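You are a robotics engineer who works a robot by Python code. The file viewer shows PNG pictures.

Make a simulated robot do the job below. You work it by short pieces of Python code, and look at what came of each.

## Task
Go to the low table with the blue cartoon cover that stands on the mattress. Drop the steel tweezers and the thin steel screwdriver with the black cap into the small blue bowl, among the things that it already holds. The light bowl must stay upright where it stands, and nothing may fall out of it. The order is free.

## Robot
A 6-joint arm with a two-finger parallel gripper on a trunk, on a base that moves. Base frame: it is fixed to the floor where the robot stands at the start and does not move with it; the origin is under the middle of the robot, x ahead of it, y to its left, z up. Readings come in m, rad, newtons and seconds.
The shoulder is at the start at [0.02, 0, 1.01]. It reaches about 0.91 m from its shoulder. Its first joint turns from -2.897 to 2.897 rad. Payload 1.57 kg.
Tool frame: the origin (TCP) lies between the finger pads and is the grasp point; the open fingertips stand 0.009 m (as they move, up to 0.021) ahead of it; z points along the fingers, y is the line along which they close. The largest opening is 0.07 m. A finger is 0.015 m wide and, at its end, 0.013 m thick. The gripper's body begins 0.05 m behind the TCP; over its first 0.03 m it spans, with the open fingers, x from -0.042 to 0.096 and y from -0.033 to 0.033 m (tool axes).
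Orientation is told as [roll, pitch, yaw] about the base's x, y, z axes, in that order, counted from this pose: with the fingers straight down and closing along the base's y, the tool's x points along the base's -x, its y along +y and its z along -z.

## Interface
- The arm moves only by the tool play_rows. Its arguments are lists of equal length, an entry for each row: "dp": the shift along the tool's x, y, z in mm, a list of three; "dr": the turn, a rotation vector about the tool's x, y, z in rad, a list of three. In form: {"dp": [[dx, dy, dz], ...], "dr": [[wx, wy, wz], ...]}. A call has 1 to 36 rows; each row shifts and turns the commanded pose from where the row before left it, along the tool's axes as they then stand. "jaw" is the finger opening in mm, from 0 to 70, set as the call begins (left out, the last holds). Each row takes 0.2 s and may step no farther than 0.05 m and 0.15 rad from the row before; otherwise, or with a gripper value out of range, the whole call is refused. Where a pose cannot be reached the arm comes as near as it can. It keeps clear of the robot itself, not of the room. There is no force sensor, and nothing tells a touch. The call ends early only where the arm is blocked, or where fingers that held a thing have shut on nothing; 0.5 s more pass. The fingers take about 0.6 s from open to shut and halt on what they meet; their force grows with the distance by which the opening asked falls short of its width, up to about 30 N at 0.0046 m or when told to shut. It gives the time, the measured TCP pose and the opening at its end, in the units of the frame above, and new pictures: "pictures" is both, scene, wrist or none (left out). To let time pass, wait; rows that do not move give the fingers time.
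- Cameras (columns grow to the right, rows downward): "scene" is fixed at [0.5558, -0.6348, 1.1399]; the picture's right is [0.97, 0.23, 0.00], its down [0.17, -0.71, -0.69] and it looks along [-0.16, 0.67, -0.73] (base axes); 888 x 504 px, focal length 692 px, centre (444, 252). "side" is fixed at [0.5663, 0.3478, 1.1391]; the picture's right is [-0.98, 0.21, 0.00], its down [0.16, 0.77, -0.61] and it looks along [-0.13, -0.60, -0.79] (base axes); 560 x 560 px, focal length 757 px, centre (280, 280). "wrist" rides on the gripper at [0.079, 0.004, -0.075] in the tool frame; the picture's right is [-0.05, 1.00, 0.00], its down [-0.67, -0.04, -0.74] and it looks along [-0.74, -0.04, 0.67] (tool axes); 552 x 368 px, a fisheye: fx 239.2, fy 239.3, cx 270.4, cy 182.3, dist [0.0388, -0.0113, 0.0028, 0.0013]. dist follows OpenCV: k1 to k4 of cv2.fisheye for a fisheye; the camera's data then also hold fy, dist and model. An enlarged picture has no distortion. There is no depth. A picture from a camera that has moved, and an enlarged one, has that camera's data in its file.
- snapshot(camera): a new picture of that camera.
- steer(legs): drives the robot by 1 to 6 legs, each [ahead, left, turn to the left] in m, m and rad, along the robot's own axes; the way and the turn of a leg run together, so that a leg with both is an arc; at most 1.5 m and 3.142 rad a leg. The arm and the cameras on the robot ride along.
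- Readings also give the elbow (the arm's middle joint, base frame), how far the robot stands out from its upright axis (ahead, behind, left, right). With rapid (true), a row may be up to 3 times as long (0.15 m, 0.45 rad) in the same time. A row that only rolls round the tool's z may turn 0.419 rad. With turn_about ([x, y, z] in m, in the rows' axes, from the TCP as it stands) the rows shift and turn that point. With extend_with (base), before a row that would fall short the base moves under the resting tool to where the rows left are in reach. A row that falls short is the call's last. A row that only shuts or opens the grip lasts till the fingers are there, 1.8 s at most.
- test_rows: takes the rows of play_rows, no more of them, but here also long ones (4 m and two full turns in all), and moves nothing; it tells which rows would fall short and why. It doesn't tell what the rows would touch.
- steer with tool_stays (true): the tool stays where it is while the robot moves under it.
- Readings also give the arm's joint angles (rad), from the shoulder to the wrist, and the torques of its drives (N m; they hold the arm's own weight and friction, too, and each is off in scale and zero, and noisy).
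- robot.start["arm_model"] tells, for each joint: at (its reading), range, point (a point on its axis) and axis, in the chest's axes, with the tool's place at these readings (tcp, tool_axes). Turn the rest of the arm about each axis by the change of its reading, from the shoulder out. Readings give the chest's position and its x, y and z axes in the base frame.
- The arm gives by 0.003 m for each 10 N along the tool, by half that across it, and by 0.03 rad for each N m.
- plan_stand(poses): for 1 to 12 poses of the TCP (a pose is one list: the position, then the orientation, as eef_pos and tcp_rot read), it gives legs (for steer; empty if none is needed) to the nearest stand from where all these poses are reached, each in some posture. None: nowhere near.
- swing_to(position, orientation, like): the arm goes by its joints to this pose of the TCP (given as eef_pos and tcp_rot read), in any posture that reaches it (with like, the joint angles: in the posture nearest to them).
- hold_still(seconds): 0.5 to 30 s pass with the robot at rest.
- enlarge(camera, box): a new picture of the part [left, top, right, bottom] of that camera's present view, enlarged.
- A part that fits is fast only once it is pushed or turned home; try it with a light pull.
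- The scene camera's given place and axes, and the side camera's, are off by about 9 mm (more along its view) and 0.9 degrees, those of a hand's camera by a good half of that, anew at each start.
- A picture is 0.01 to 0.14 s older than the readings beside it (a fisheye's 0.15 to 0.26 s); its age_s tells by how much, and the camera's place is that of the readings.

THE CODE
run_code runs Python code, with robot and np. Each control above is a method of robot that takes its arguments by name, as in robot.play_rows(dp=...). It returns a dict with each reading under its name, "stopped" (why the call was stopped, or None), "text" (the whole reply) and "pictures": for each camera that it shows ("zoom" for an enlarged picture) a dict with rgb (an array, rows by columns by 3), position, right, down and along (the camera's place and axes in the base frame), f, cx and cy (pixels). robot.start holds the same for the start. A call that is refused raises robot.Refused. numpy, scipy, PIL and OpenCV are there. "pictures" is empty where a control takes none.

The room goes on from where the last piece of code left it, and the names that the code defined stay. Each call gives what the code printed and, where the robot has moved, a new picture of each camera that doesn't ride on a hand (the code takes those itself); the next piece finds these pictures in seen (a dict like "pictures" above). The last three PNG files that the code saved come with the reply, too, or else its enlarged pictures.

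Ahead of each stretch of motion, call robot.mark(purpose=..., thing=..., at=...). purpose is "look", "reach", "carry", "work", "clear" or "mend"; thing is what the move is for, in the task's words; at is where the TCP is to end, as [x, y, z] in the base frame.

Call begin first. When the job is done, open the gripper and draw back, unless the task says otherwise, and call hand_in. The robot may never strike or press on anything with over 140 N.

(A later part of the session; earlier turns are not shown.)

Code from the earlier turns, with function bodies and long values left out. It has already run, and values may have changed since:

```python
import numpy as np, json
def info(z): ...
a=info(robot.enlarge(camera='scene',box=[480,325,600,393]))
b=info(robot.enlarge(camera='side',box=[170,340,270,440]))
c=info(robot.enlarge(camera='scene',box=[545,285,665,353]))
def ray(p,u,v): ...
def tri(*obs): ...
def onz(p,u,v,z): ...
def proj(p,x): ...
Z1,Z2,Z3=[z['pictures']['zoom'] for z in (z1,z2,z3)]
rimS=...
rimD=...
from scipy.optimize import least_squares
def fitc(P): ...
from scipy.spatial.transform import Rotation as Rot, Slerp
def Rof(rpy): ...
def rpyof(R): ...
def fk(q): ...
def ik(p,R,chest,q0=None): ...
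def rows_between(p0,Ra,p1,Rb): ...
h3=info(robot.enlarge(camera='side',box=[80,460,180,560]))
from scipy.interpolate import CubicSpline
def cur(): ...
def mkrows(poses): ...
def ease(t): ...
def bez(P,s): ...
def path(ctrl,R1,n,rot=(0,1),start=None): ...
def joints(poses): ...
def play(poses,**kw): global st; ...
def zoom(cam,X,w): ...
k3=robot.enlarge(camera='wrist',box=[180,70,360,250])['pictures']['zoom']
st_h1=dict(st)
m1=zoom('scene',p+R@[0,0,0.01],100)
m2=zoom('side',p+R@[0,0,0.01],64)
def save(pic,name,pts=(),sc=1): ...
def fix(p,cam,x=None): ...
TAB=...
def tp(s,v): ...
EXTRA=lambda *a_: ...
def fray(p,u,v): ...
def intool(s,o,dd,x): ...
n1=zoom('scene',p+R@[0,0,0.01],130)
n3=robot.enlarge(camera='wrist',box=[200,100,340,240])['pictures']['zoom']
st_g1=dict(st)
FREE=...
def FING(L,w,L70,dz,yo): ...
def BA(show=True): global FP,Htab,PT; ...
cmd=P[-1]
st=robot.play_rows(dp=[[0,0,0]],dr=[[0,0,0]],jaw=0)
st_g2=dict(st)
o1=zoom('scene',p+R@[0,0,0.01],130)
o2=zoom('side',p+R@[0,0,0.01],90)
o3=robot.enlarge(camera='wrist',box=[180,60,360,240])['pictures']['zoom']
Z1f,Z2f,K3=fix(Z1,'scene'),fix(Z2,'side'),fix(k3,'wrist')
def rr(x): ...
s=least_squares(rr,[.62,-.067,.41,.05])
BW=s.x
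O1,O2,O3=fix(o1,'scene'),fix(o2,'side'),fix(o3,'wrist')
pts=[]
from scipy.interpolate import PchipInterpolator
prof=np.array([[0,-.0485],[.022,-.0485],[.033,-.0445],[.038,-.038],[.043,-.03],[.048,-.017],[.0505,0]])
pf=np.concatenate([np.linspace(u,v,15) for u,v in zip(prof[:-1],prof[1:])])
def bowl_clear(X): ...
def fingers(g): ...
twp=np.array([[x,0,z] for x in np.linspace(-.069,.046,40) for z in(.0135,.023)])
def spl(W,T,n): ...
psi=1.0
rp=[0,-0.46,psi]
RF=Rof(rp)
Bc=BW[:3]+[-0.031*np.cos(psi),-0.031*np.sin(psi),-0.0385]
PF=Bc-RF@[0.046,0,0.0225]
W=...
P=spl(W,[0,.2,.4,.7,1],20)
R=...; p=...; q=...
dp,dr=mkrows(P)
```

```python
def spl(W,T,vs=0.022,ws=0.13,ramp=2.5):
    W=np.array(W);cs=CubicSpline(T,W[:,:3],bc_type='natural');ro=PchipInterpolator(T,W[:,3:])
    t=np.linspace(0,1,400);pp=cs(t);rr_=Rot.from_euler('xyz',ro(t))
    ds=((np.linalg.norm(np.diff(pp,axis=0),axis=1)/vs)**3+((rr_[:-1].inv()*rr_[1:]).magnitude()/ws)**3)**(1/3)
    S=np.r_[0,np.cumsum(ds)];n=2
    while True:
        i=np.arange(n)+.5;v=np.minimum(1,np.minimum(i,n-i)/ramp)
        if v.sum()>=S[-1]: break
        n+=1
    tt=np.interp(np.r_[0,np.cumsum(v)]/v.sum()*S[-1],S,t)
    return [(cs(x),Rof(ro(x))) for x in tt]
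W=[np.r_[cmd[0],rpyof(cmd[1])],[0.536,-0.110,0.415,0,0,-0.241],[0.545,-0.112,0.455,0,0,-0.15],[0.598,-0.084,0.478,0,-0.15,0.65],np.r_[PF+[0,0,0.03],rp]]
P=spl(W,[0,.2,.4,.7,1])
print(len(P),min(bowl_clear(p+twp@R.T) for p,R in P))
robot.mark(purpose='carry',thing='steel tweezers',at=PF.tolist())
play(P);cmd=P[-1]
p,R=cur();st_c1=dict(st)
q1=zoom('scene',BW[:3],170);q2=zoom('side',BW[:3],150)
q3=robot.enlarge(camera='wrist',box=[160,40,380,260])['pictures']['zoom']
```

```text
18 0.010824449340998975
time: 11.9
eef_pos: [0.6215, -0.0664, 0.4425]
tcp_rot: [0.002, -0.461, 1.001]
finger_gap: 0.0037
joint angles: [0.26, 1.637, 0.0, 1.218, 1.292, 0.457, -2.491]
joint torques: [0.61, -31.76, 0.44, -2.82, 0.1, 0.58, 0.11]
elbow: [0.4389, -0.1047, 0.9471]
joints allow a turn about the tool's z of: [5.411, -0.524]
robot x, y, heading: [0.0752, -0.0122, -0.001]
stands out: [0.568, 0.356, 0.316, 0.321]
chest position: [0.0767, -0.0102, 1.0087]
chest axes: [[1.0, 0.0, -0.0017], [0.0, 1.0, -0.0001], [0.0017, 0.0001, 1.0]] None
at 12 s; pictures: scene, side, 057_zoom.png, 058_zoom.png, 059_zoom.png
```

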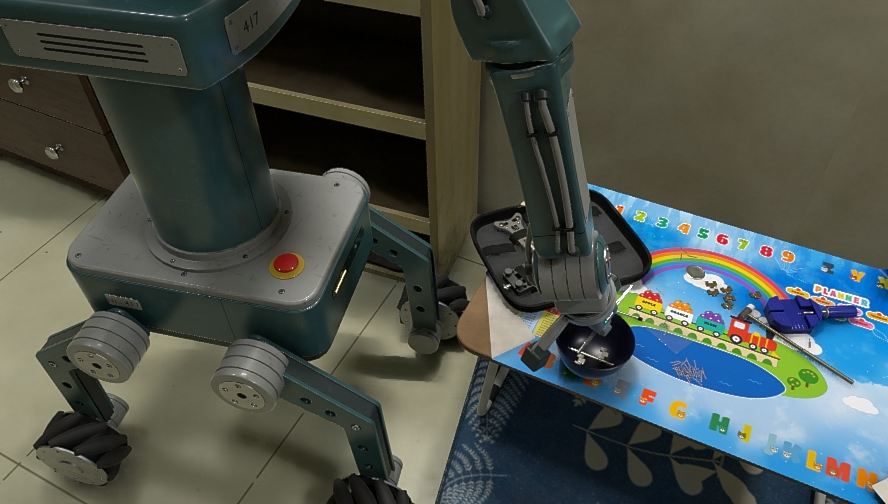

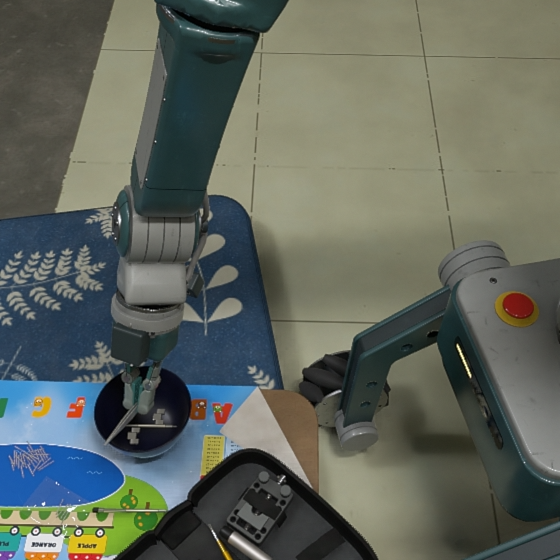

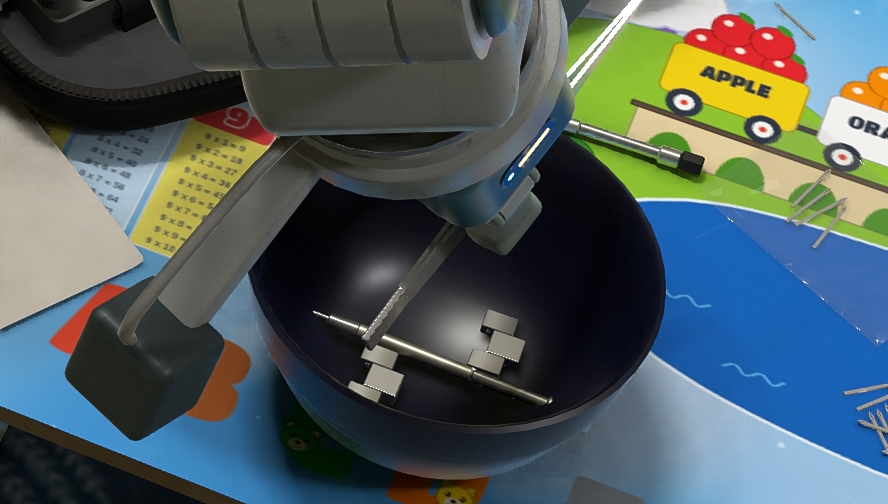

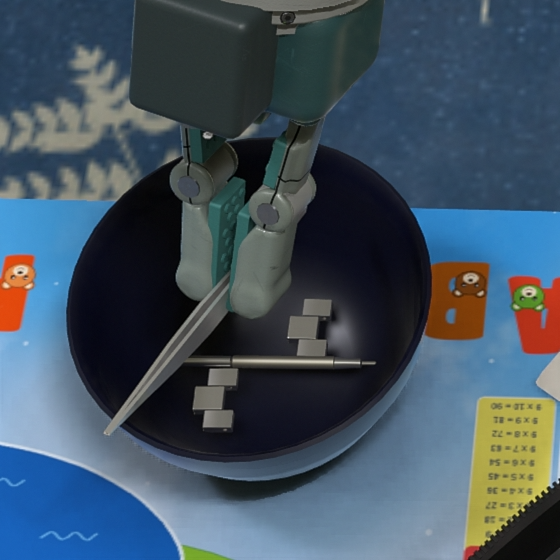

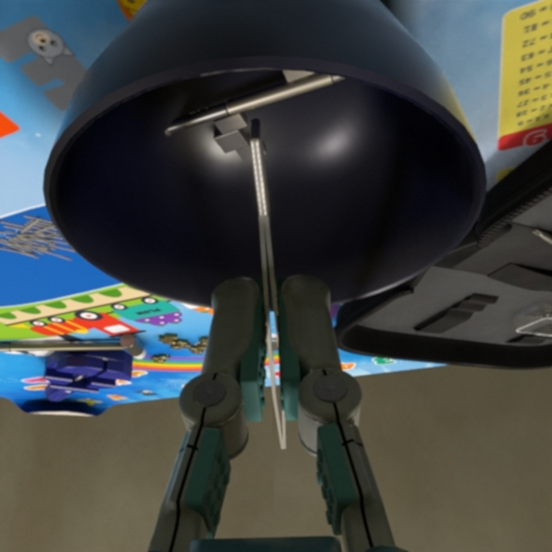

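```python
Q1,Q2,Q3=fix(q1,'scene'),fix(q2,'side'),fix(q3,'wrist')
bk=R.T@(tri((Q1,366,336),(Q3,255,139))[0]-p);tpn=R.T@(tri((Q2,108,433),(Q3,283,448))[0]-p)
print('back top',bk,'tip',tpn)
if np.linalg.norm(bk-[.046,0,.0135])<.003 and np.linalg.norm(tpn-[-.069,0,.020])<.003:
    P=path([PF],RF,5,start=cmd);play(P);cmd=P[-1]
    q1=zoom('scene',BW[:3],170);q2=zoom('side',BW[:3],150)
    q3=robot.enlarge(camera='wrist',box=[160,60,380,280])['pictures']['zoom']
```

```text
back top [ 0.0473 -0.0006  0.0116] tip [-0.0667  0.0001  0.0205]
time: 13.4
eef_pos: [0.6208, -0.0668, 0.4123]
tcp_rot: [0.002, -0.459, 1.001]
finger_gap: 0.0037
joint angles: [0.26, 1.731, 0.0, 1.1, 1.244, 0.463, -2.438]
joint torques: [0.63, -30.86, 0.91, -3.18, 0.36, 0.57, 0.07]
elbow: [0.4349, -0.1006, 0.9125]
joints allow a turn about the tool's z of: [5.411, -0.524]
robot x, y, heading: [0.0752, -0.0122, -0.001]
stands out: [0.569, 0.356, 0.316, 0.321]
chest position: [0.0766, -0.0102, 1.0087]
chest axes: [[1.0, 0.0, -0.0017], [0.0, 1.0, -0.0001], [0.0017, 0.0001, 1.0]] None
at 13 s; pictures: scene, side, 063_zoom.png, 064_zoom.png, 065_zoom.png
```

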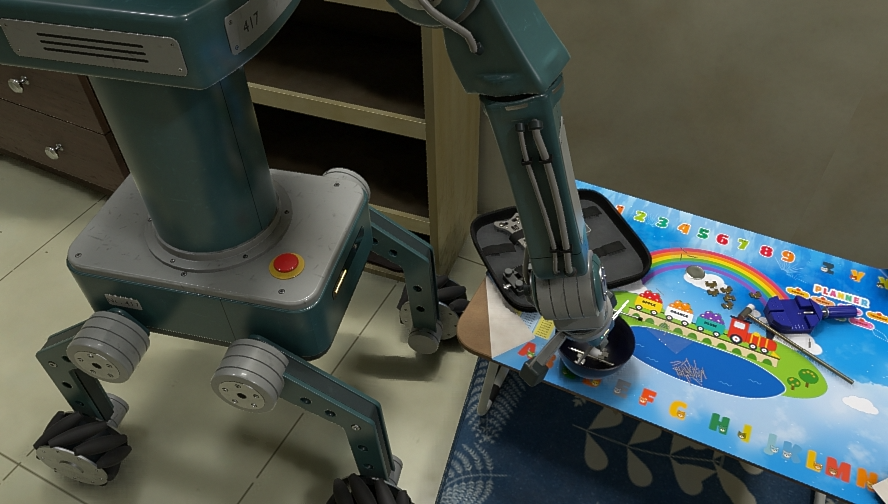

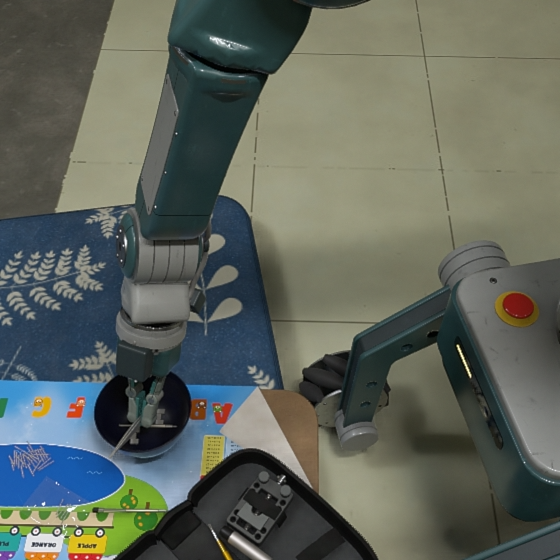

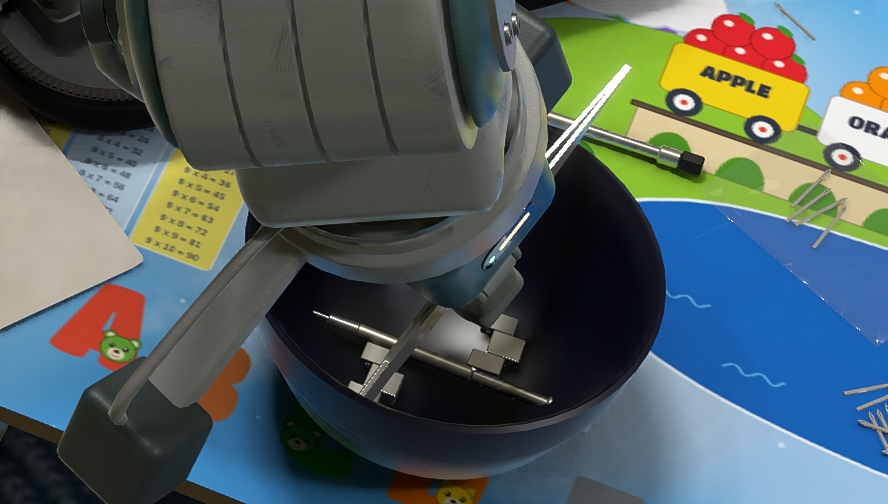

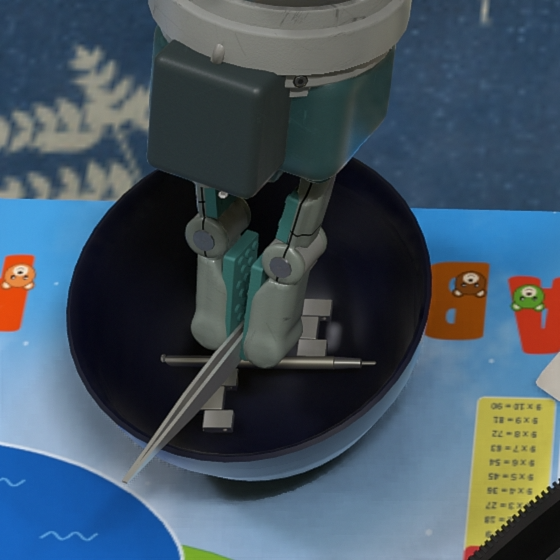

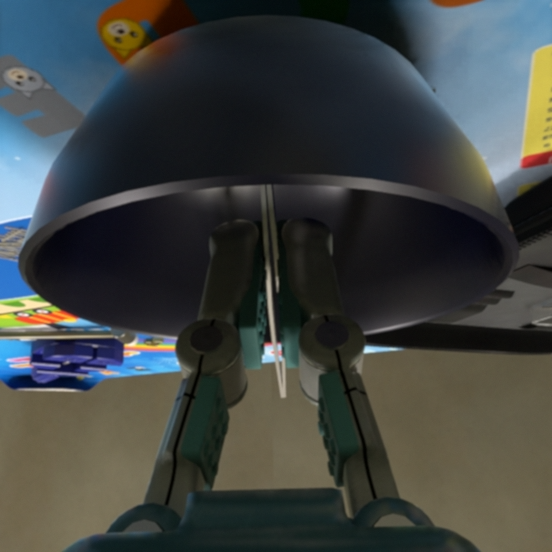

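```python
robot.mark(purpose='clear',thing='steel tweezers',at=PF.tolist())
st=robot.play_rows(dp=[[0,0,0]],dr=[[0,0,0]],jaw=17);print(st['text'])
q1=zoom('scene',BW[:3],170);q2=zoom('side',BW[:3],150)
q3=robot.enlarge(camera='wrist',box=[160,60,380,280])['pictures']['zoom']
C_,H3=fix(c,'scene'),fix(h3,'side')
for nm,u,v in (('cap/collar',(690,248),(105,281)),('collar',(661,239),(135,281)),('step',(548,202),(255,283)),('step2',(336,134),(439,285))):
    print(nm,tri((C_,*u),(H3,*v)))
print('tip',onz(C_,269,113,Htab+.0015),'end',onz(H3,70,282,Htab+.0035))
print('case hinge top',tri((C_,222,45),(Z2f,330,410))[0],'bottom',onz(C_,210,118,Htab))
print('case hinge2 top',tri((Z1f,488,78),(H3,416,395))[0],'bottom',onz(C_,435,40,Htab),onz(C_,380,78,Htab),onz(C_,320,102,Htab))
print('case edge',[onz(H3,u,v,Htab+.02) for u,v in((190,553),(280,470),(365,400),(415,385),(490,290))])
```

```text
time: 14.0
eef_pos: [0.6208, -0.0671, 0.412]
tcp_rot: [0.002, -0.459, 1.001]
finger_gap: 0.0174
joint angles: [0.26, 1.733, 0.0, 1.096, 1.239, 0.463, -2.433]
joint torques: [0.09, -30.79, 0.57, -3.28, 0.21, 0.57, 0.09]
elbow: [0.4349, -0.1006, 0.9125]
joints allow a turn about the tool's z of: [5.411, -0.524]
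robot x, y, heading: [0.0752, -0.0122, -0.001]
stands out: [0.573, 0.356, 0.316, 0.321]
chest position: [0.0766, -0.0102, 1.0087]
chest axes: [[1.0, 0.0, -0.0017], [0.0, 1.0, -0.0001], [0.0017, 0.0001, 1.0]]
cap/collar (array([0.6824, 0.0169, 0.3611]), [array([-0.0002,  0.    , -0.    ]), array([ 0.0002, -0.    ,  0.    ])])
collar (array([0.677 , 0.0181, 0.361 ]), [array([-0.0002,  0.    , -0.    ]), array([ 0.0002, -0.    ,  0.    ])])
step (array([0.6553, 0.0229, 0.3606]), [array([-0.0002,  0.    , -0.    ]), array([ 0.0002, -0.    ,  0.    ])])
step2 (array([0.6179, 0.0309, 0.3614]), [array([0.0038, 0.    , 0.0003]), array([-0.0038, -0.    , -0.0003])])
tip [0.6009 0.0343 0.3601] end [0.6884 0.0162 0.3621]
case hinge top [0.5886 0.0339 0.3782] bottom [0.5897 0.0318 0.3586]
case hinge2 top [0.6272 0.057  0.3789] bottom [0.6316 0.0617 0.3586] [0.6216 0.0494 0.3586] [0.6105 0.0406 0.3586]
case edge [array([0.6683, 0.0764, 0.3786]), array([0.6517, 0.0652, 0.3786]), array([0.6357, 0.0559, 0.3786]), array([0.6267, 0.0551, 0.3786]), array([0.6114, 0.0405, 0.3786])]
at 14 s; pictures: scene, side, 068_zoom.png, 069_zoom.png, 070_zoom.png
```

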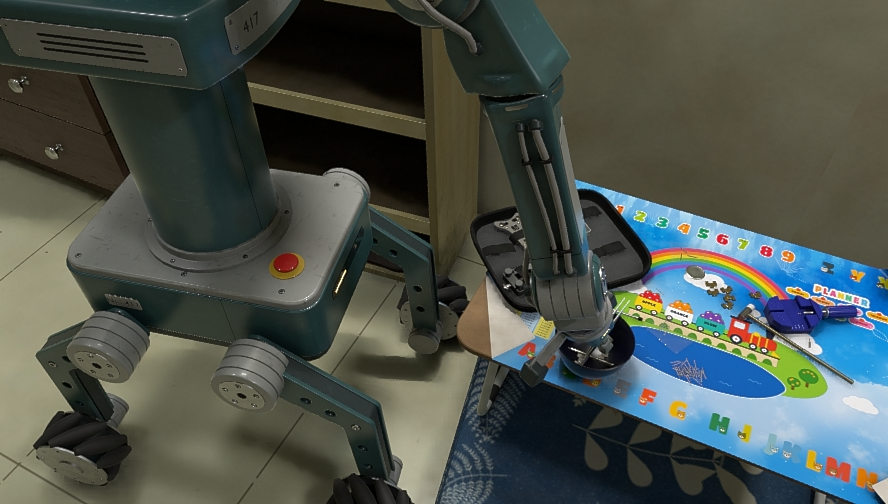

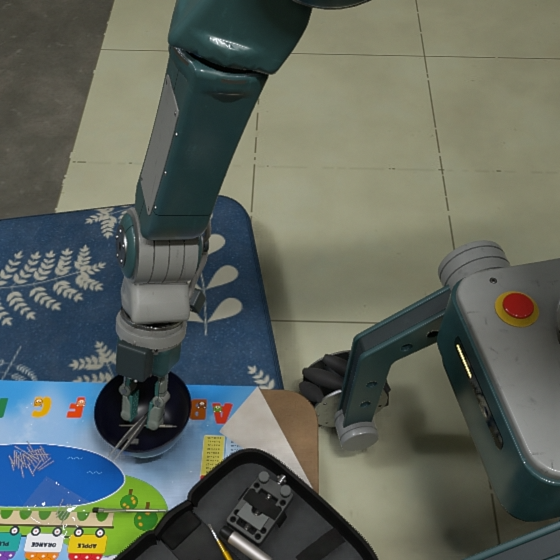

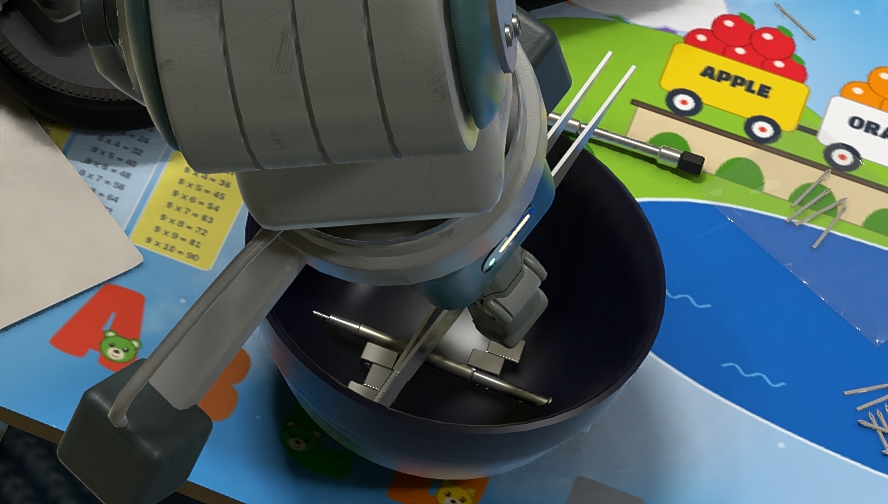

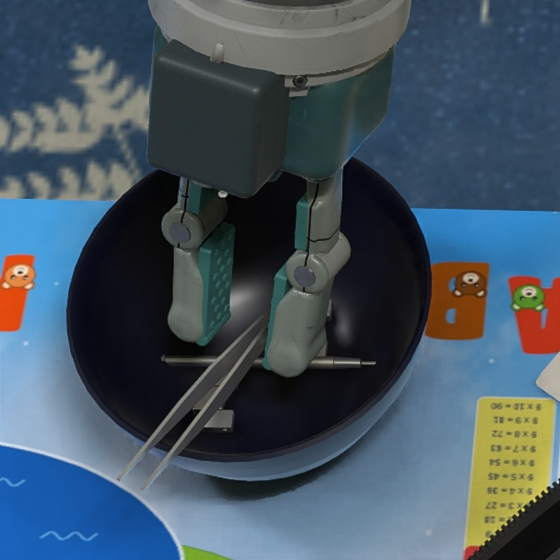

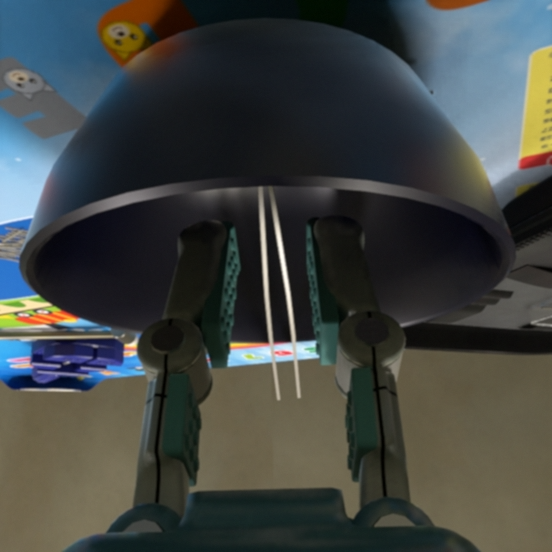

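```python
Q1,Q2,Q3=fix(q1,'scene'),fix(q2,'side'),fix(q3,'wrist')
t1=tri((Q1,611,52),(Q2,142,489),(Q3,298,398));t2=tri((Q1,634,67),(Q2,119,479),(Q3,279,400));print(t1,t2)
t1,t2=t1[0],t2[0]
for nm,uv,x in (('knuckle out',(138,348),.009),('knuckle out',(403,345),.009),('link base',(118,500),.005),('link base',(432,490),.005),('body',(55,550),.016),('body',(490,540),.016),('tip',(178,245),.008),('tip',(364,235),.008)):
    print(nm,intool(st,*ray(Q3,*uv),x))
bkp=BW[:3]+[-0.031*np.cos(psi),-0.031*np.sin(psi),-0.036]
TWP=np.concatenate([np.linspace(bkp,t,40) for t in (t1,t2)])
case=np.concatenate([np.linspace(u,v,15) for u,v in zip([[.54,.0,0],[.589,.031,0],[.611,.04,0],[.627,.055,0],[.6357,.0559,0]],[[.589,.031,0],[.611,.04,0],[.627,.055,0],[.6357,.0559,0],[.668,.076,0]])])
case=np.concatenate([case+[0,0,z] for z in(.362,.37,.379)])
def box_d(X,lo,hi): return np.linalg.norm(np.maximum(0,np.maximum(lo-X,X-hi)),axis=1).min()
def hand_clear(p,R,X,g):
    X=(X-p)@R
    return min(box_d(X,np.array([-.0085,-g/2-.014,-.012]),np.array([.0085,g/2+.014,.021])),
               box_d(X,np.array([-.0105,-g/2-.017,-.026]),np.array([.0105,g/2+.017,-.012])),
               box_d(X,np.array([-.008,-.027,-.05]),np.array([.008,.027,-.026])),
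               box_d(X,np.array([-.042,-.033,-.08]),np.array([.096,.033,-.05])))
ax=np.array([0.978,-0.208,0]);SC=np.array([0.6553,0.0229,0.3803])
for s_ in (-.006,-.009,-.012,-.015):
  for pit in (0,-.05):
    R=Rof([0,pit,-0.21]);p=SC+ax*s_+[0,0,-.02]-R@[0,0,.02]
    print(s_,pit,p,hand_clear(p,R,TWP,.014),hand_clear(p,R,case,.014),bowl_clear(p+fingers(.014)@R.T),ik(p,R,np.array(st['chest position']))[0])
```

```text
(array([ 0.6544, -0.0048,  0.4239]), [array([ 0.0004, -0.0006, -0.0005]), array([ 0.0001,  0.0002, -0.0001]), array([-0.0005,  0.0004,  0.0006])]) (array([ 0.6601, -0.0087,  0.4243]), [array([ 0.0002, -0.0005, -0.0004]), array([ 0.0001,  0.0002, -0.0001]), array([-0.0003,  0.0002,  0.0005])])
knuckle out [ 0.009  -0.0255 -0.0158]
knuckle out [ 0.009   0.0244 -0.0174]
link base [ 0.005  -0.0248 -0.0435]
link base [ 0.005   0.0251 -0.0433]
body [ 0.016  -0.0278 -0.0545]
body [ 0.016   0.0281 -0.0545]
tip [ 0.008  -0.0218  0.0152]
tip [0.008  0.0213 0.0158]
-0.006 0 [0.6494 0.0241 0.3803] 0.0028800860539766474 0.01320611299962545 0.021903314732472777 [-0.0611  1.9203  0.      0.6443  0.0017  0.5777  0.2696]
-0.006 -0.05 [0.6485 0.0244 0.3803] 0.005867354635897175 0.012528129867201348 0.021894528690285176 [-0.0663  1.8847  0.      0.7348 -0.0278  0.475   0.3006]
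-0.009 0 [0.6465 0.0248 0.3803] 0.005779976407719642 0.011173170719048046 0.021954653664519368 [-0.0625  1.9089  0.      0.6725  0.0018  0.561   0.271 ]
-0.009 -0.05 [0.6455 0.025  0.3803] 0.007138262170992338 0.010459821349271524 0.0220485651246025 [-0.0678  1.8757  0.      0.7582 -0.0287  0.4606  0.3032]
-0.012 0 [0.6436 0.0254 0.3803] 0.00604562041878616 0.009086516063598116 0.022127827299312862 [-0.064   1.8983  0.      0.699   0.0018  0.5452  0.2724]
-0.012 -0.05 [0.6426 0.0256 0.3803] 0.0072881807707502605 0.00853827485692003 0.02232399845924731 [-0.0693  1.8671  0.      0.7806 -0.0297  0.4468  0.3058]
-0.015 0 [0.6406 0.026  0.3803] 0.00604562041878616 0.007634478923349032 0.02235485315186062 [-0.0655  1.8884  0.      0.7241  0.0019  0.53    0.2738]
-0.015 -0.05 [0.6397 0.0262 0.3803] 0.007438099370508183 0.007339564715643796 0.022156154147788463 [-0.0708  1.8591  0.      0.8021 -0.0307  0.4333  0.3084]
at 14 s; pictures: none, as the robot has not moved
```

```python
rs=[0,-0.03,-0.21];RS=Rof(rs);GS=SC+ax*(-.011)+[0,0,-.02]-RS@[0,0,.02];print(GS)
W=[np.r_[cmd[0],rpyof(cmd[1])],np.r_[cmd[0]+[-.001,-.001,0.035],0,-0.44,1.0],[0.626,-0.035,0.478,0,-0.15,0.5],[0.637,0.026,0.455,*rs],np.r_[GS[:2]+[-.003,.002],0.42,rs],np.r_[GS[:2],0.392,rs]]
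P=spl(W,[0,.17,.42,.72,.88,1])
q=np.array(st['joint angles']);ok=True
for i,(p,R) in enumerate(P):
    q,er=ik(p,R,np.array(st['chest position']),q);cl=np.array([hand_clear(p,R,TWP,.0174),hand_clear(p,R,case,.0174),bowl_clear(p+fingers(.0174)@R.T)]);print(p,q.round(2),cl)
    if i>2 and cl.min()<0.006: ok=False
if ok:
    robot.mark(purpose='reach',thing='thin steel screwdriver with the black cap',at=GS.tolist())
    play(P);cmd=P[-1];p,R=cur();st_h2=dict(st)
    r1=zoom('scene',p+R@[0,0,0.01],130);r2=zoom('side',p+R@[0,0,0.01],94)
    r3=robot.enlarge(camera='wrist',box=[190,80,350,240])['pictures']['zoom']
```

```text
[0.644  0.0253 0.3803]
[ 0.6214 -0.0661  0.4107] [ 0.26  1.74  0.    1.09  1.24  0.46 -2.43] [0.     0.0735 0.0187]
[ 0.6212 -0.0666  0.4149] [ 0.26  1.73  0.    1.1   1.24  0.46 -2.44] [0.0025 0.0749 0.0198]
[ 0.6206 -0.0679  0.4278] [ 0.26  1.69  0.    1.16  1.26  0.46 -2.45] [0.0146 0.0802 0.0223]
[ 0.6205 -0.0662  0.4491] [ 0.25  1.62  0.    1.24  1.26  0.43 -2.45] [0.0327 0.0899 0.0315]
[ 0.6214 -0.061   0.4608] [ 0.21  1.57  0.    1.3   1.27  0.34 -2.34] [0.0405 0.0945 0.0373]
[ 0.6224 -0.0556  0.4674] [ 0.17  1.54  0.    1.34  1.19  0.26 -2.13] [0.0436 0.0957 0.0406]
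[ 0.6235 -0.0494  0.4723] [ 0.14  1.52  0.    1.35  0.97  0.21 -1.78] [0.045  0.0957 0.0429]
[ 0.6249 -0.0418  0.476 ] [ 0.1   1.51  0.    1.34  0.64  0.19 -1.3 ] [0.045  0.0948 0.0449]
[ 0.6266 -0.0315  0.4786] [ 0.07  1.5   0.    1.34  0.37  0.2  -0.89] [0.0433 0.0922 0.0471]
[ 0.6282 -0.0213  0.4791] [ 0.04  1.5   0.    1.32  0.2   0.22 -0.58] [0.0403 0.088  0.0482]
[ 0.6297 -0.0117  0.4781] [ 0.01  1.51  0.    1.3   0.09  0.24 -0.32] [0.0374 0.0836 0.0469]
[ 0.6313 -0.0024  0.476 ] [-0.01  1.52  0.    1.27  0.03  0.28 -0.12] [0.0343 0.079  0.0458]
[0.6329 0.0069 0.4724] [-0.03  1.54  0.    1.24 -0.01  0.31  0.06] [0.0306 0.0741 0.0414]
[0.6347 0.0169 0.4663] [-0.05  1.56  0.    1.19 -0.02  0.35  0.21] [0.0255 0.0672 0.0371]
[0.6375 0.0272 0.4517] [-0.07  1.62  0.    1.12 -0.02  0.38  0.3 ] [0.0166 0.0517 0.0303]
[0.6399 0.0284 0.4305] [-0.07  1.69  0.    1.02 -0.02  0.4   0.3 ] [0.0141 0.0305 0.0226]
[0.6421 0.0264 0.4091] [-0.07  1.76  0.    0.92 -0.02  0.43  0.29] [0.0087 0.0111 0.0212]
[0.6435 0.0256 0.3963] [-0.07  1.81  0.    0.84 -0.02  0.46  0.29] [0.0076 0.008  0.0205]
[0.644  0.0253 0.392 ] [-0.07  1.83  0.    0.81 -0.02  0.47  0.29] [0.0084 0.0084 0.0203]
time: 18.0
eef_pos: [0.6419, 0.0239, 0.3928]
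tcp_rot: [0.0, -0.029, -0.207]
finger_gap: 0.0174
joint angles: [-0.066, 1.819, 0.0, 0.834, -0.017, 0.459, 0.29]
joint torques: [0.37, -32.73, 0.86, -3.67, -0.07, -0.14, 0.08]
elbow: [0.4357, 0.011, 0.8836]
joints allow a turn about the tool's z of: [2.618, -3.316]
robot x, y, heading: [0.0752, -0.0122, -0.001]
stands out: [0.613, 0.356, 0.316, 0.32]
chest position: [0.0765, -0.0091, 1.0092]
chest axes: [[1.0, 0.0, -0.0018], [0.0, 1.0, -0.0009], [0.0018, 0.0009, 1.0]] None
at 18 s; pictures: scene, side, 074_zoom.png, 075_zoom.png, 076_zoom.png
```

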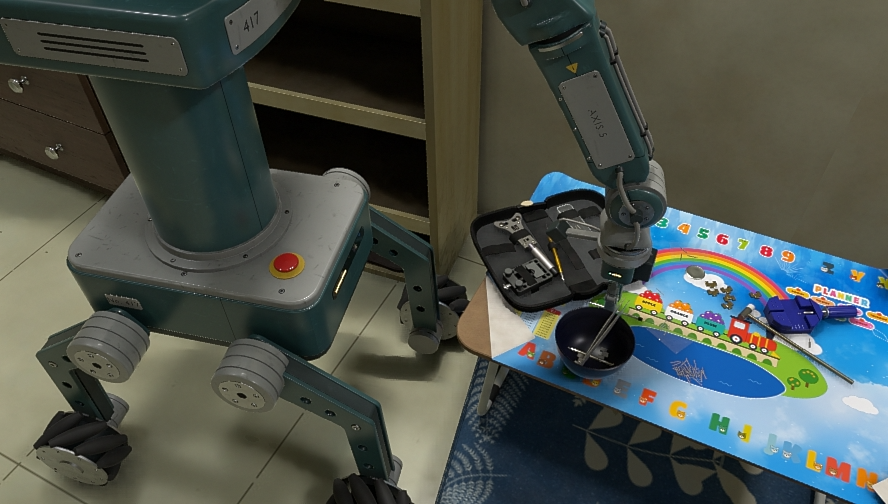

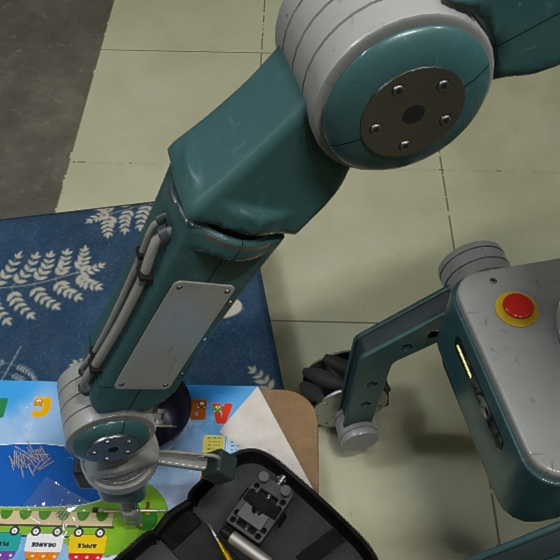

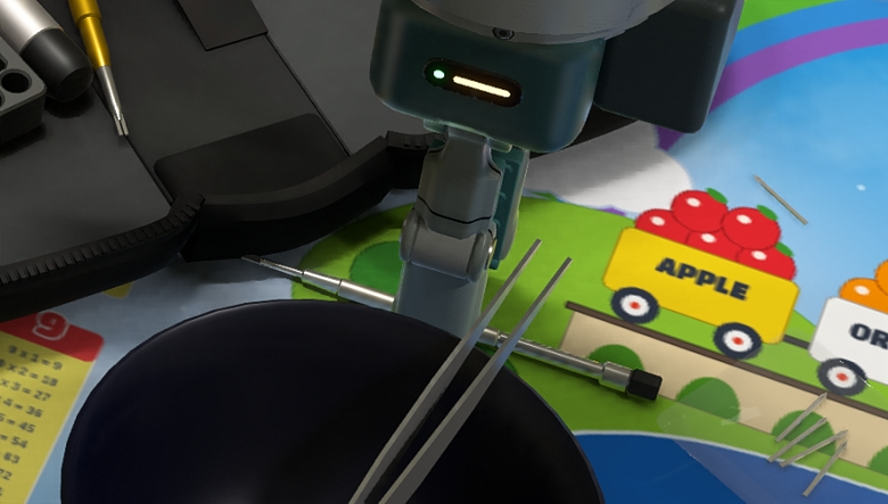

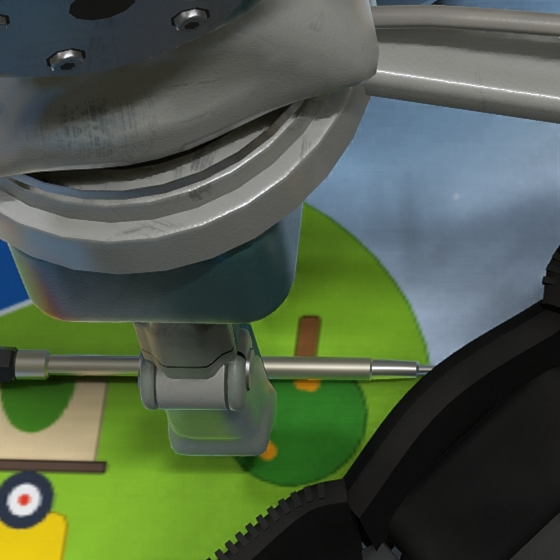

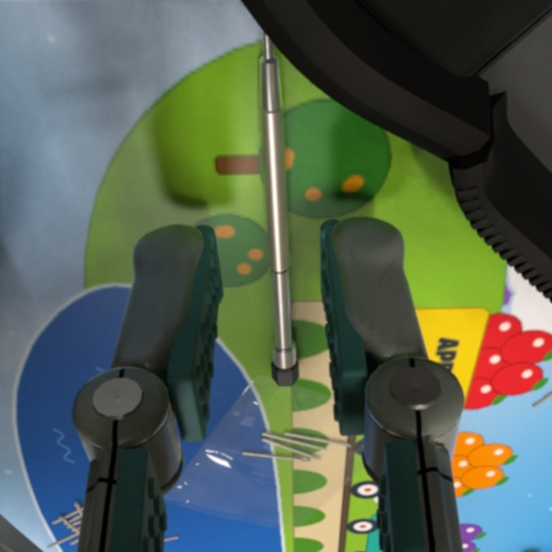

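```python
TAB['or1'].append(('wrist',r3,353,184));TAB['or2'].append(('wrist',r3,313,194))
TAB['or3']=[('side',h3,267,263),('wrist',r3,256,254)];TAB['or4']=[('side',h3,249,250),('wrist',r3,243,269)];TAB['dot2']=[('side',h3,518,123),('wrist',r3,51,39)]
FREE['step']=[('scene',c,548,202),('side',h3,255,283),('wrist',r3,282,269)]
FREE['step2']=[('scene',c,336,134),('side',h3,481,286),('wrist',r3,269,58)]
FREE['step3']=[('scene',c,377,147),('side',h3,439,285),('wrist',r3,272,108)]
EXTRA=lambda L,w,L70,dz,yo:[('side',r2,220,456,tp(st_h2,[0,yo-.0021,L-.0007])),('wrist',r3,208,227,tp(st_h2,[w,-.0087,L+.0003])),('wrist',r3,325,222,tp(st_h2,[w,.0087,L+.0003]))]
print('pred',proj(fix(r2,'side'),tp(st_h2,[0,FP[4]-.0021,FP[0]-.0007])),proj(fix(r3,'wrist'),PT['or1']),proj(fix(r3,'wrist'),PT['or2']))
led=tri((fix(m1,'scene'),377,46),(fix(m2,'side'),0,0))[0]
ledt=[]
for s_,pic,uv in ((st_h1,m1,(377,46)),(st_g1,n1,(391,110)),(st_g2,o1,(392,106)),(st_h2,r1,(440,75))):
    o,dd=ray(fix(pic,'scene'),*uv);R=Rof(s_['tcp_rot']);o=R.T@(o-s_['eef_pos']);dd=R.T@dd;print('led',o+dd*(-.028-o[1])/dd[1])
BA(False)
p,R=cur()
for k in('step','step2','step3'): print(k,R.T@(PT[k]-p))
for pic,s_,uvs in ((n3,st_g1,((186,176),(349,168))),(r3,st_h2,((208,227),(325,222))),(o3,st_g2,((256,268),(280,266)))):
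    print([intool(s_,*ray(fix(pic,'wrist'),*uv),.0073) for uv in uvs])
```

```text
pred [224.5326 450.1029] [353.5072 186.98  ] [312.905  197.3221]
led [ 0.0078 -0.028  -0.0703]
led [ 0.0078 -0.028  -0.0692]
led [ 0.0083 -0.028  -0.0691]
led [ 0.0061 -0.028  -0.0714]

 {'scene': array([ 0.002 ,  0.0042, -0.0038,  0.0071, -0.0032,  0.0112]), 'side': array([ 0.0013,  0.002 ,  0.0107,  0.0039,  0.0067, -0.0008]), 'wrist': array([ 0.    , -0.0029, -0.006 ,  0.0044,  0.0079,  0.0054])} h 0.35866032603316 0.0010355038940068565 fp [0.0201 0.0074 0.0091 0.     0.0235] [0.001  0.0002 0.0011 0.001  0.0003] touch z 0.37879368144353615 0.0003565672071818281
{'papertip': array([ 0.5446, -0.0466,  0.3587]), 'Abear': array([ 0.5416, -0.077 ,  0.3587]), 'Bbear': array([ 0.5584, -0.0855,  0.3587]), 'dot': array([ 0.5565, -0.057 ,  0.3587]), 'yel': array([ 0.5622, -0.0458,  0.3587]), 'w1': array([0.6827, 0.0402, 0.3587]), 'or1': array([0.6411, 0.0399, 0.3587]), 'or2': array([0.6415, 0.0326, 0.3587]), 'Fbear': array([ 0.6942, -0.1156,  0.3587]), 'pc': array([ 0.4916, -0.0944,  0.3587]), 'edot': array([ 0.5293, -0.1034,  0.3587]), 'Acorner': array([ 0.5242, -0.0779,  0.3587]), 'or3': array([0.6524, 0.0188, 0.3587]), 'or4': array([0.6554, 0.0154, 0.3587]), 'dot2': array([0.6033, 0.0012, 0.3587]), 'fork': array([ 0.5089, -0.091 ,  0.3689]), 'tipin': array([ 0.6055, -0.1106,  0.3618]), 'tipout': array([ 0.6038, -0.1174,  0.3618]), 'step': array([0.655 , 0.0231, 0.3609]), 'step2': array([0.6139, 0.0319, 0.36  ]), 'step3': array([0.6217, 0.0302, 0.3603])}
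step [-0.0121  0.0019  0.0323]
step2 [0.03   0.0021 0.0319]
step3 [0.0219 0.002  0.0319]
[array([ 0.0073, -0.0111,  0.0196]), array([0.0073, 0.0114, 0.0198])]
[array([ 0.0073, -0.0092,  0.021 ]), array([0.0073, 0.0099, 0.021 ])]
[array([ 0.0073, -0.0018,  0.0202]), array([0.0073, 0.0028, 0.0204])]
at 18 s; pictures: none, as the robot has not moved
```

```python
R3=fix(r3,'wrist');p,R=cur()
off=[R.T@(onz(R3,*uv,0.3607)-p) for uv in((282,269),(272,108))];print(off)
dy=np.mean([o[1] for o in off])-0.0004
P=path([cmd[0]+R@[0,dy,0]+[0,0,-0.0125]],cmd[1],4,start=cmd);play(P);cmd=P[-1];p,R=cur();st_g3=dict(st)
u1=zoom('scene',p+R@[0,0,0.0],130);u2=zoom('side',p+R@[0,0,0.01],80)
u3=robot.enlarge(camera='wrist',box=[215,105,325,215])['pictures']['zoom']
```

```text
[array([-0.0125,  0.0021,  0.0325]), array([0.022 , 0.0021, 0.0315])]
time: 19.3
eef_pos: [0.6439, 0.0286, 0.3808]
tcp_rot: [0.0, -0.029, -0.205]
finger_gap: 0.0174
joint angles: [-0.07, 1.871, 0.0, 0.752, -0.016, 0.487, 0.291]
joint torques: [0.53, -30.26, 0.7, -3.51, 0.05, -0.13, 0.04]
elbow: [0.4284, 0.0123, 0.8662]
joints allow a turn about the tool's z of: [2.618, -3.316]
robot x, y, heading: [0.0753, -0.0122, -0.001]
stands out: [0.614, 0.356, 0.316, 0.32]
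chest position: [0.0764, -0.0091, 1.0092]
chest axes: [[1.0, 0.0, -0.0017], [0.0, 1.0, -0.0009], [0.0017, 0.0009, 1.0]] None
at 19 s; pictures: scene, side, 080_zoom.png, 081_zoom.png, 082_zoom.png
```

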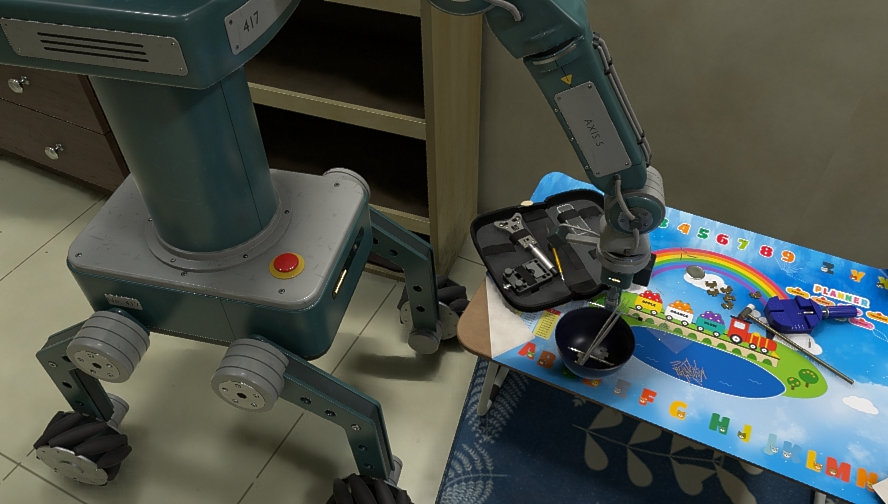

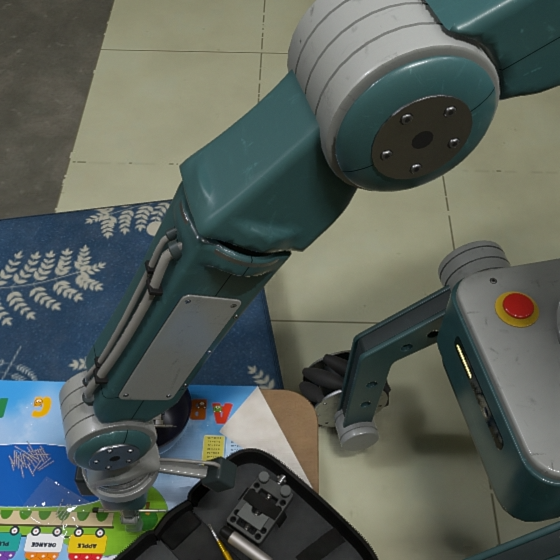

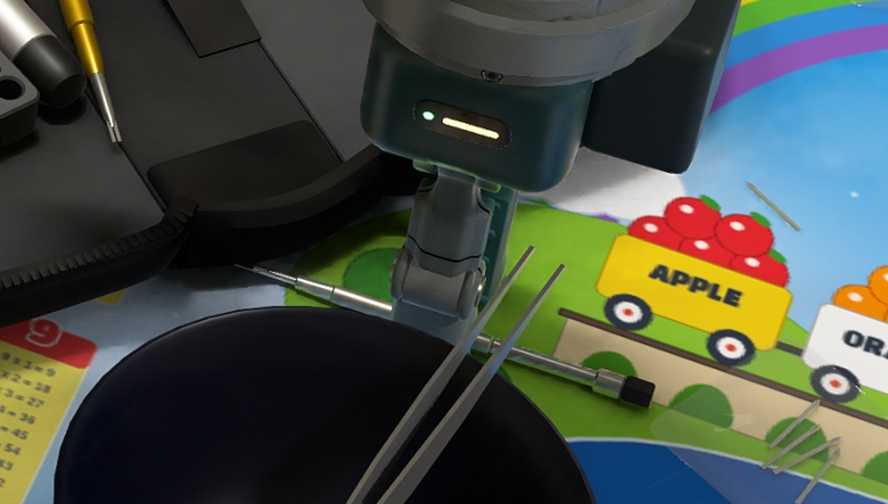

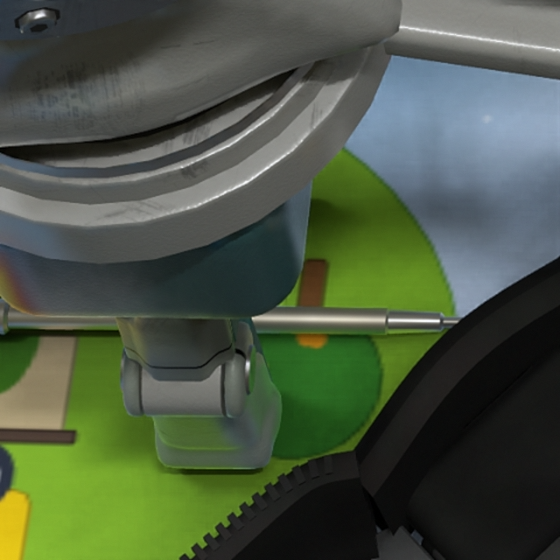

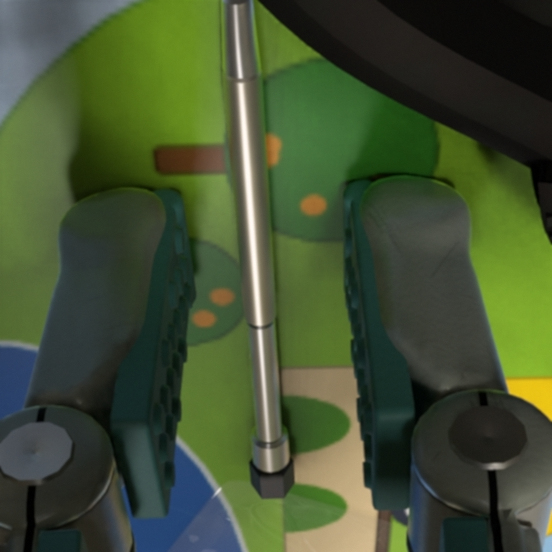

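```python
U1,U2,U3=fix(u1,'scene'),fix(u2,'side'),fix(u3,'wrist')
leds=[]
for s_,pic,uv in ((st_h1,m1,(377,46)),(st_g1,n1,(391,110))):
    o,dd=ray(fix(pic,'scene'),*uv);R=Rof(s_['tcp_rot']);o=R.T@(o-s_['eef_pos']);dd=R.T@dd;leds.append(o+dd*(-.028-o[1])/dd[1])
LED=np.mean(leds,0)
def mm(q,X,uv): return (proj(q,X)-uv)/q['f']*((X-q['position'])@q['along'])*1000
def rs_(t):
    o=[mm(U3,PT[k]-t,uv) for k,uv in(('or2',(313,205)),('or3',(222,297)),('or4',(204,319)),('step',(262,322)),('step3',(243,75)))]
    o+=[mm(U1,tp(st,LED)+t,(429,116)),mm(U2,tp(st,[0,FP[4]-.0021,FP[0]-.0007])+t,(215,469))]
    return np.concatenate(o)
s=least_squares(rs_,np.zeros(3),x_scale=1e-3);print(s.x,s.fun.round(1),np.array(st['eef_pos'])+s.x)
```

```text
[ 0.     -0.0006 -0.0001] [ 0.3  0.1  0.4 -0.   0.3  0.   0.4 -0.4  0.3 -0.2 -0.4 -0.3 -0.2  1.5] [0.6439 0.028  0.3807]
at 19 s; pictures: none, as the robot has not moved
```

```python
P=[cmd,(cmd[0]+cmd[1]@[0,-0.0012,0]+[0,0,-0.0007],cmd[1])];play(P);cmd=P[-1]
st=robot.play_rows(dp=[[0,0,0]],dr=[[0,0,0]],jaw=0);print(st['text']);p,R=cur();st_g4=dict(st)
u1=zoom('scene',p+R@[0,-.04,0.0],190);u2=zoom('side',p+R@[0,0,0.01],100)
u3=robot.enlarge(camera='wrist',box=[190,70,350,230])['pictures']['zoom']
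```

```text
time: 19.7
eef_pos: [0.6438, 0.0284, 0.3808]
tcp_rot: [0.0, -0.032, -0.204]
finger_gap: 0.0174
joint angles: [-0.07, 1.871, 0.0, 0.756, -0.016, 0.483, 0.29]
joint torques: [1.63, -28.02, 0.58, -2.67, -0.26, 0.27, 0.03]
elbow: [0.4281, 0.0155, 0.8662]
joints allow a turn about the tool's z of: [2.618, -3.316]
robot x, y, heading: [0.0753, -0.0122, -0.001]
stands out: [0.614, 0.356, 0.316, 0.32]
chest position: [0.0764, -0.009, 1.0092]
chest axes: [[1.0, 0.0001, -0.0016], [-0.0001, 1.0, -0.0009], [0.0016, 0.0009, 1.0]] None
time: 20.7
eef_pos: [0.6433, 0.026, 0.3812]
tcp_rot: [0.0, -0.029, -0.207]
finger_gap: 0.0045
joint angles: [-0.068, 1.874, 0.0, 0.749, -0.019, 0.49, 0.291]
joint torques: [-0.03, -28.28, 0.65, -3.1, -0.11, -0.11, 0.11]
elbow: [0.4271, 0.0143, 0.8686]
joints allow a turn about the tool's z of: [2.618, -3.316]
robot x, y, heading: [0.0752, -0.0122, -0.001]
stands out: [0.614, 0.356, 0.316, 0.32]
chest position: [0.0763, -0.0092, 1.0092]
chest axes: [[1.0, 0.0, -0.0015], [0.0, 1.0, -0.0008], [0.0015, 0.0008, 1.0]]
at 21 s; pictures: scene, side, 087_zoom.png, 088_zoom.png, 089_zoom.png
```

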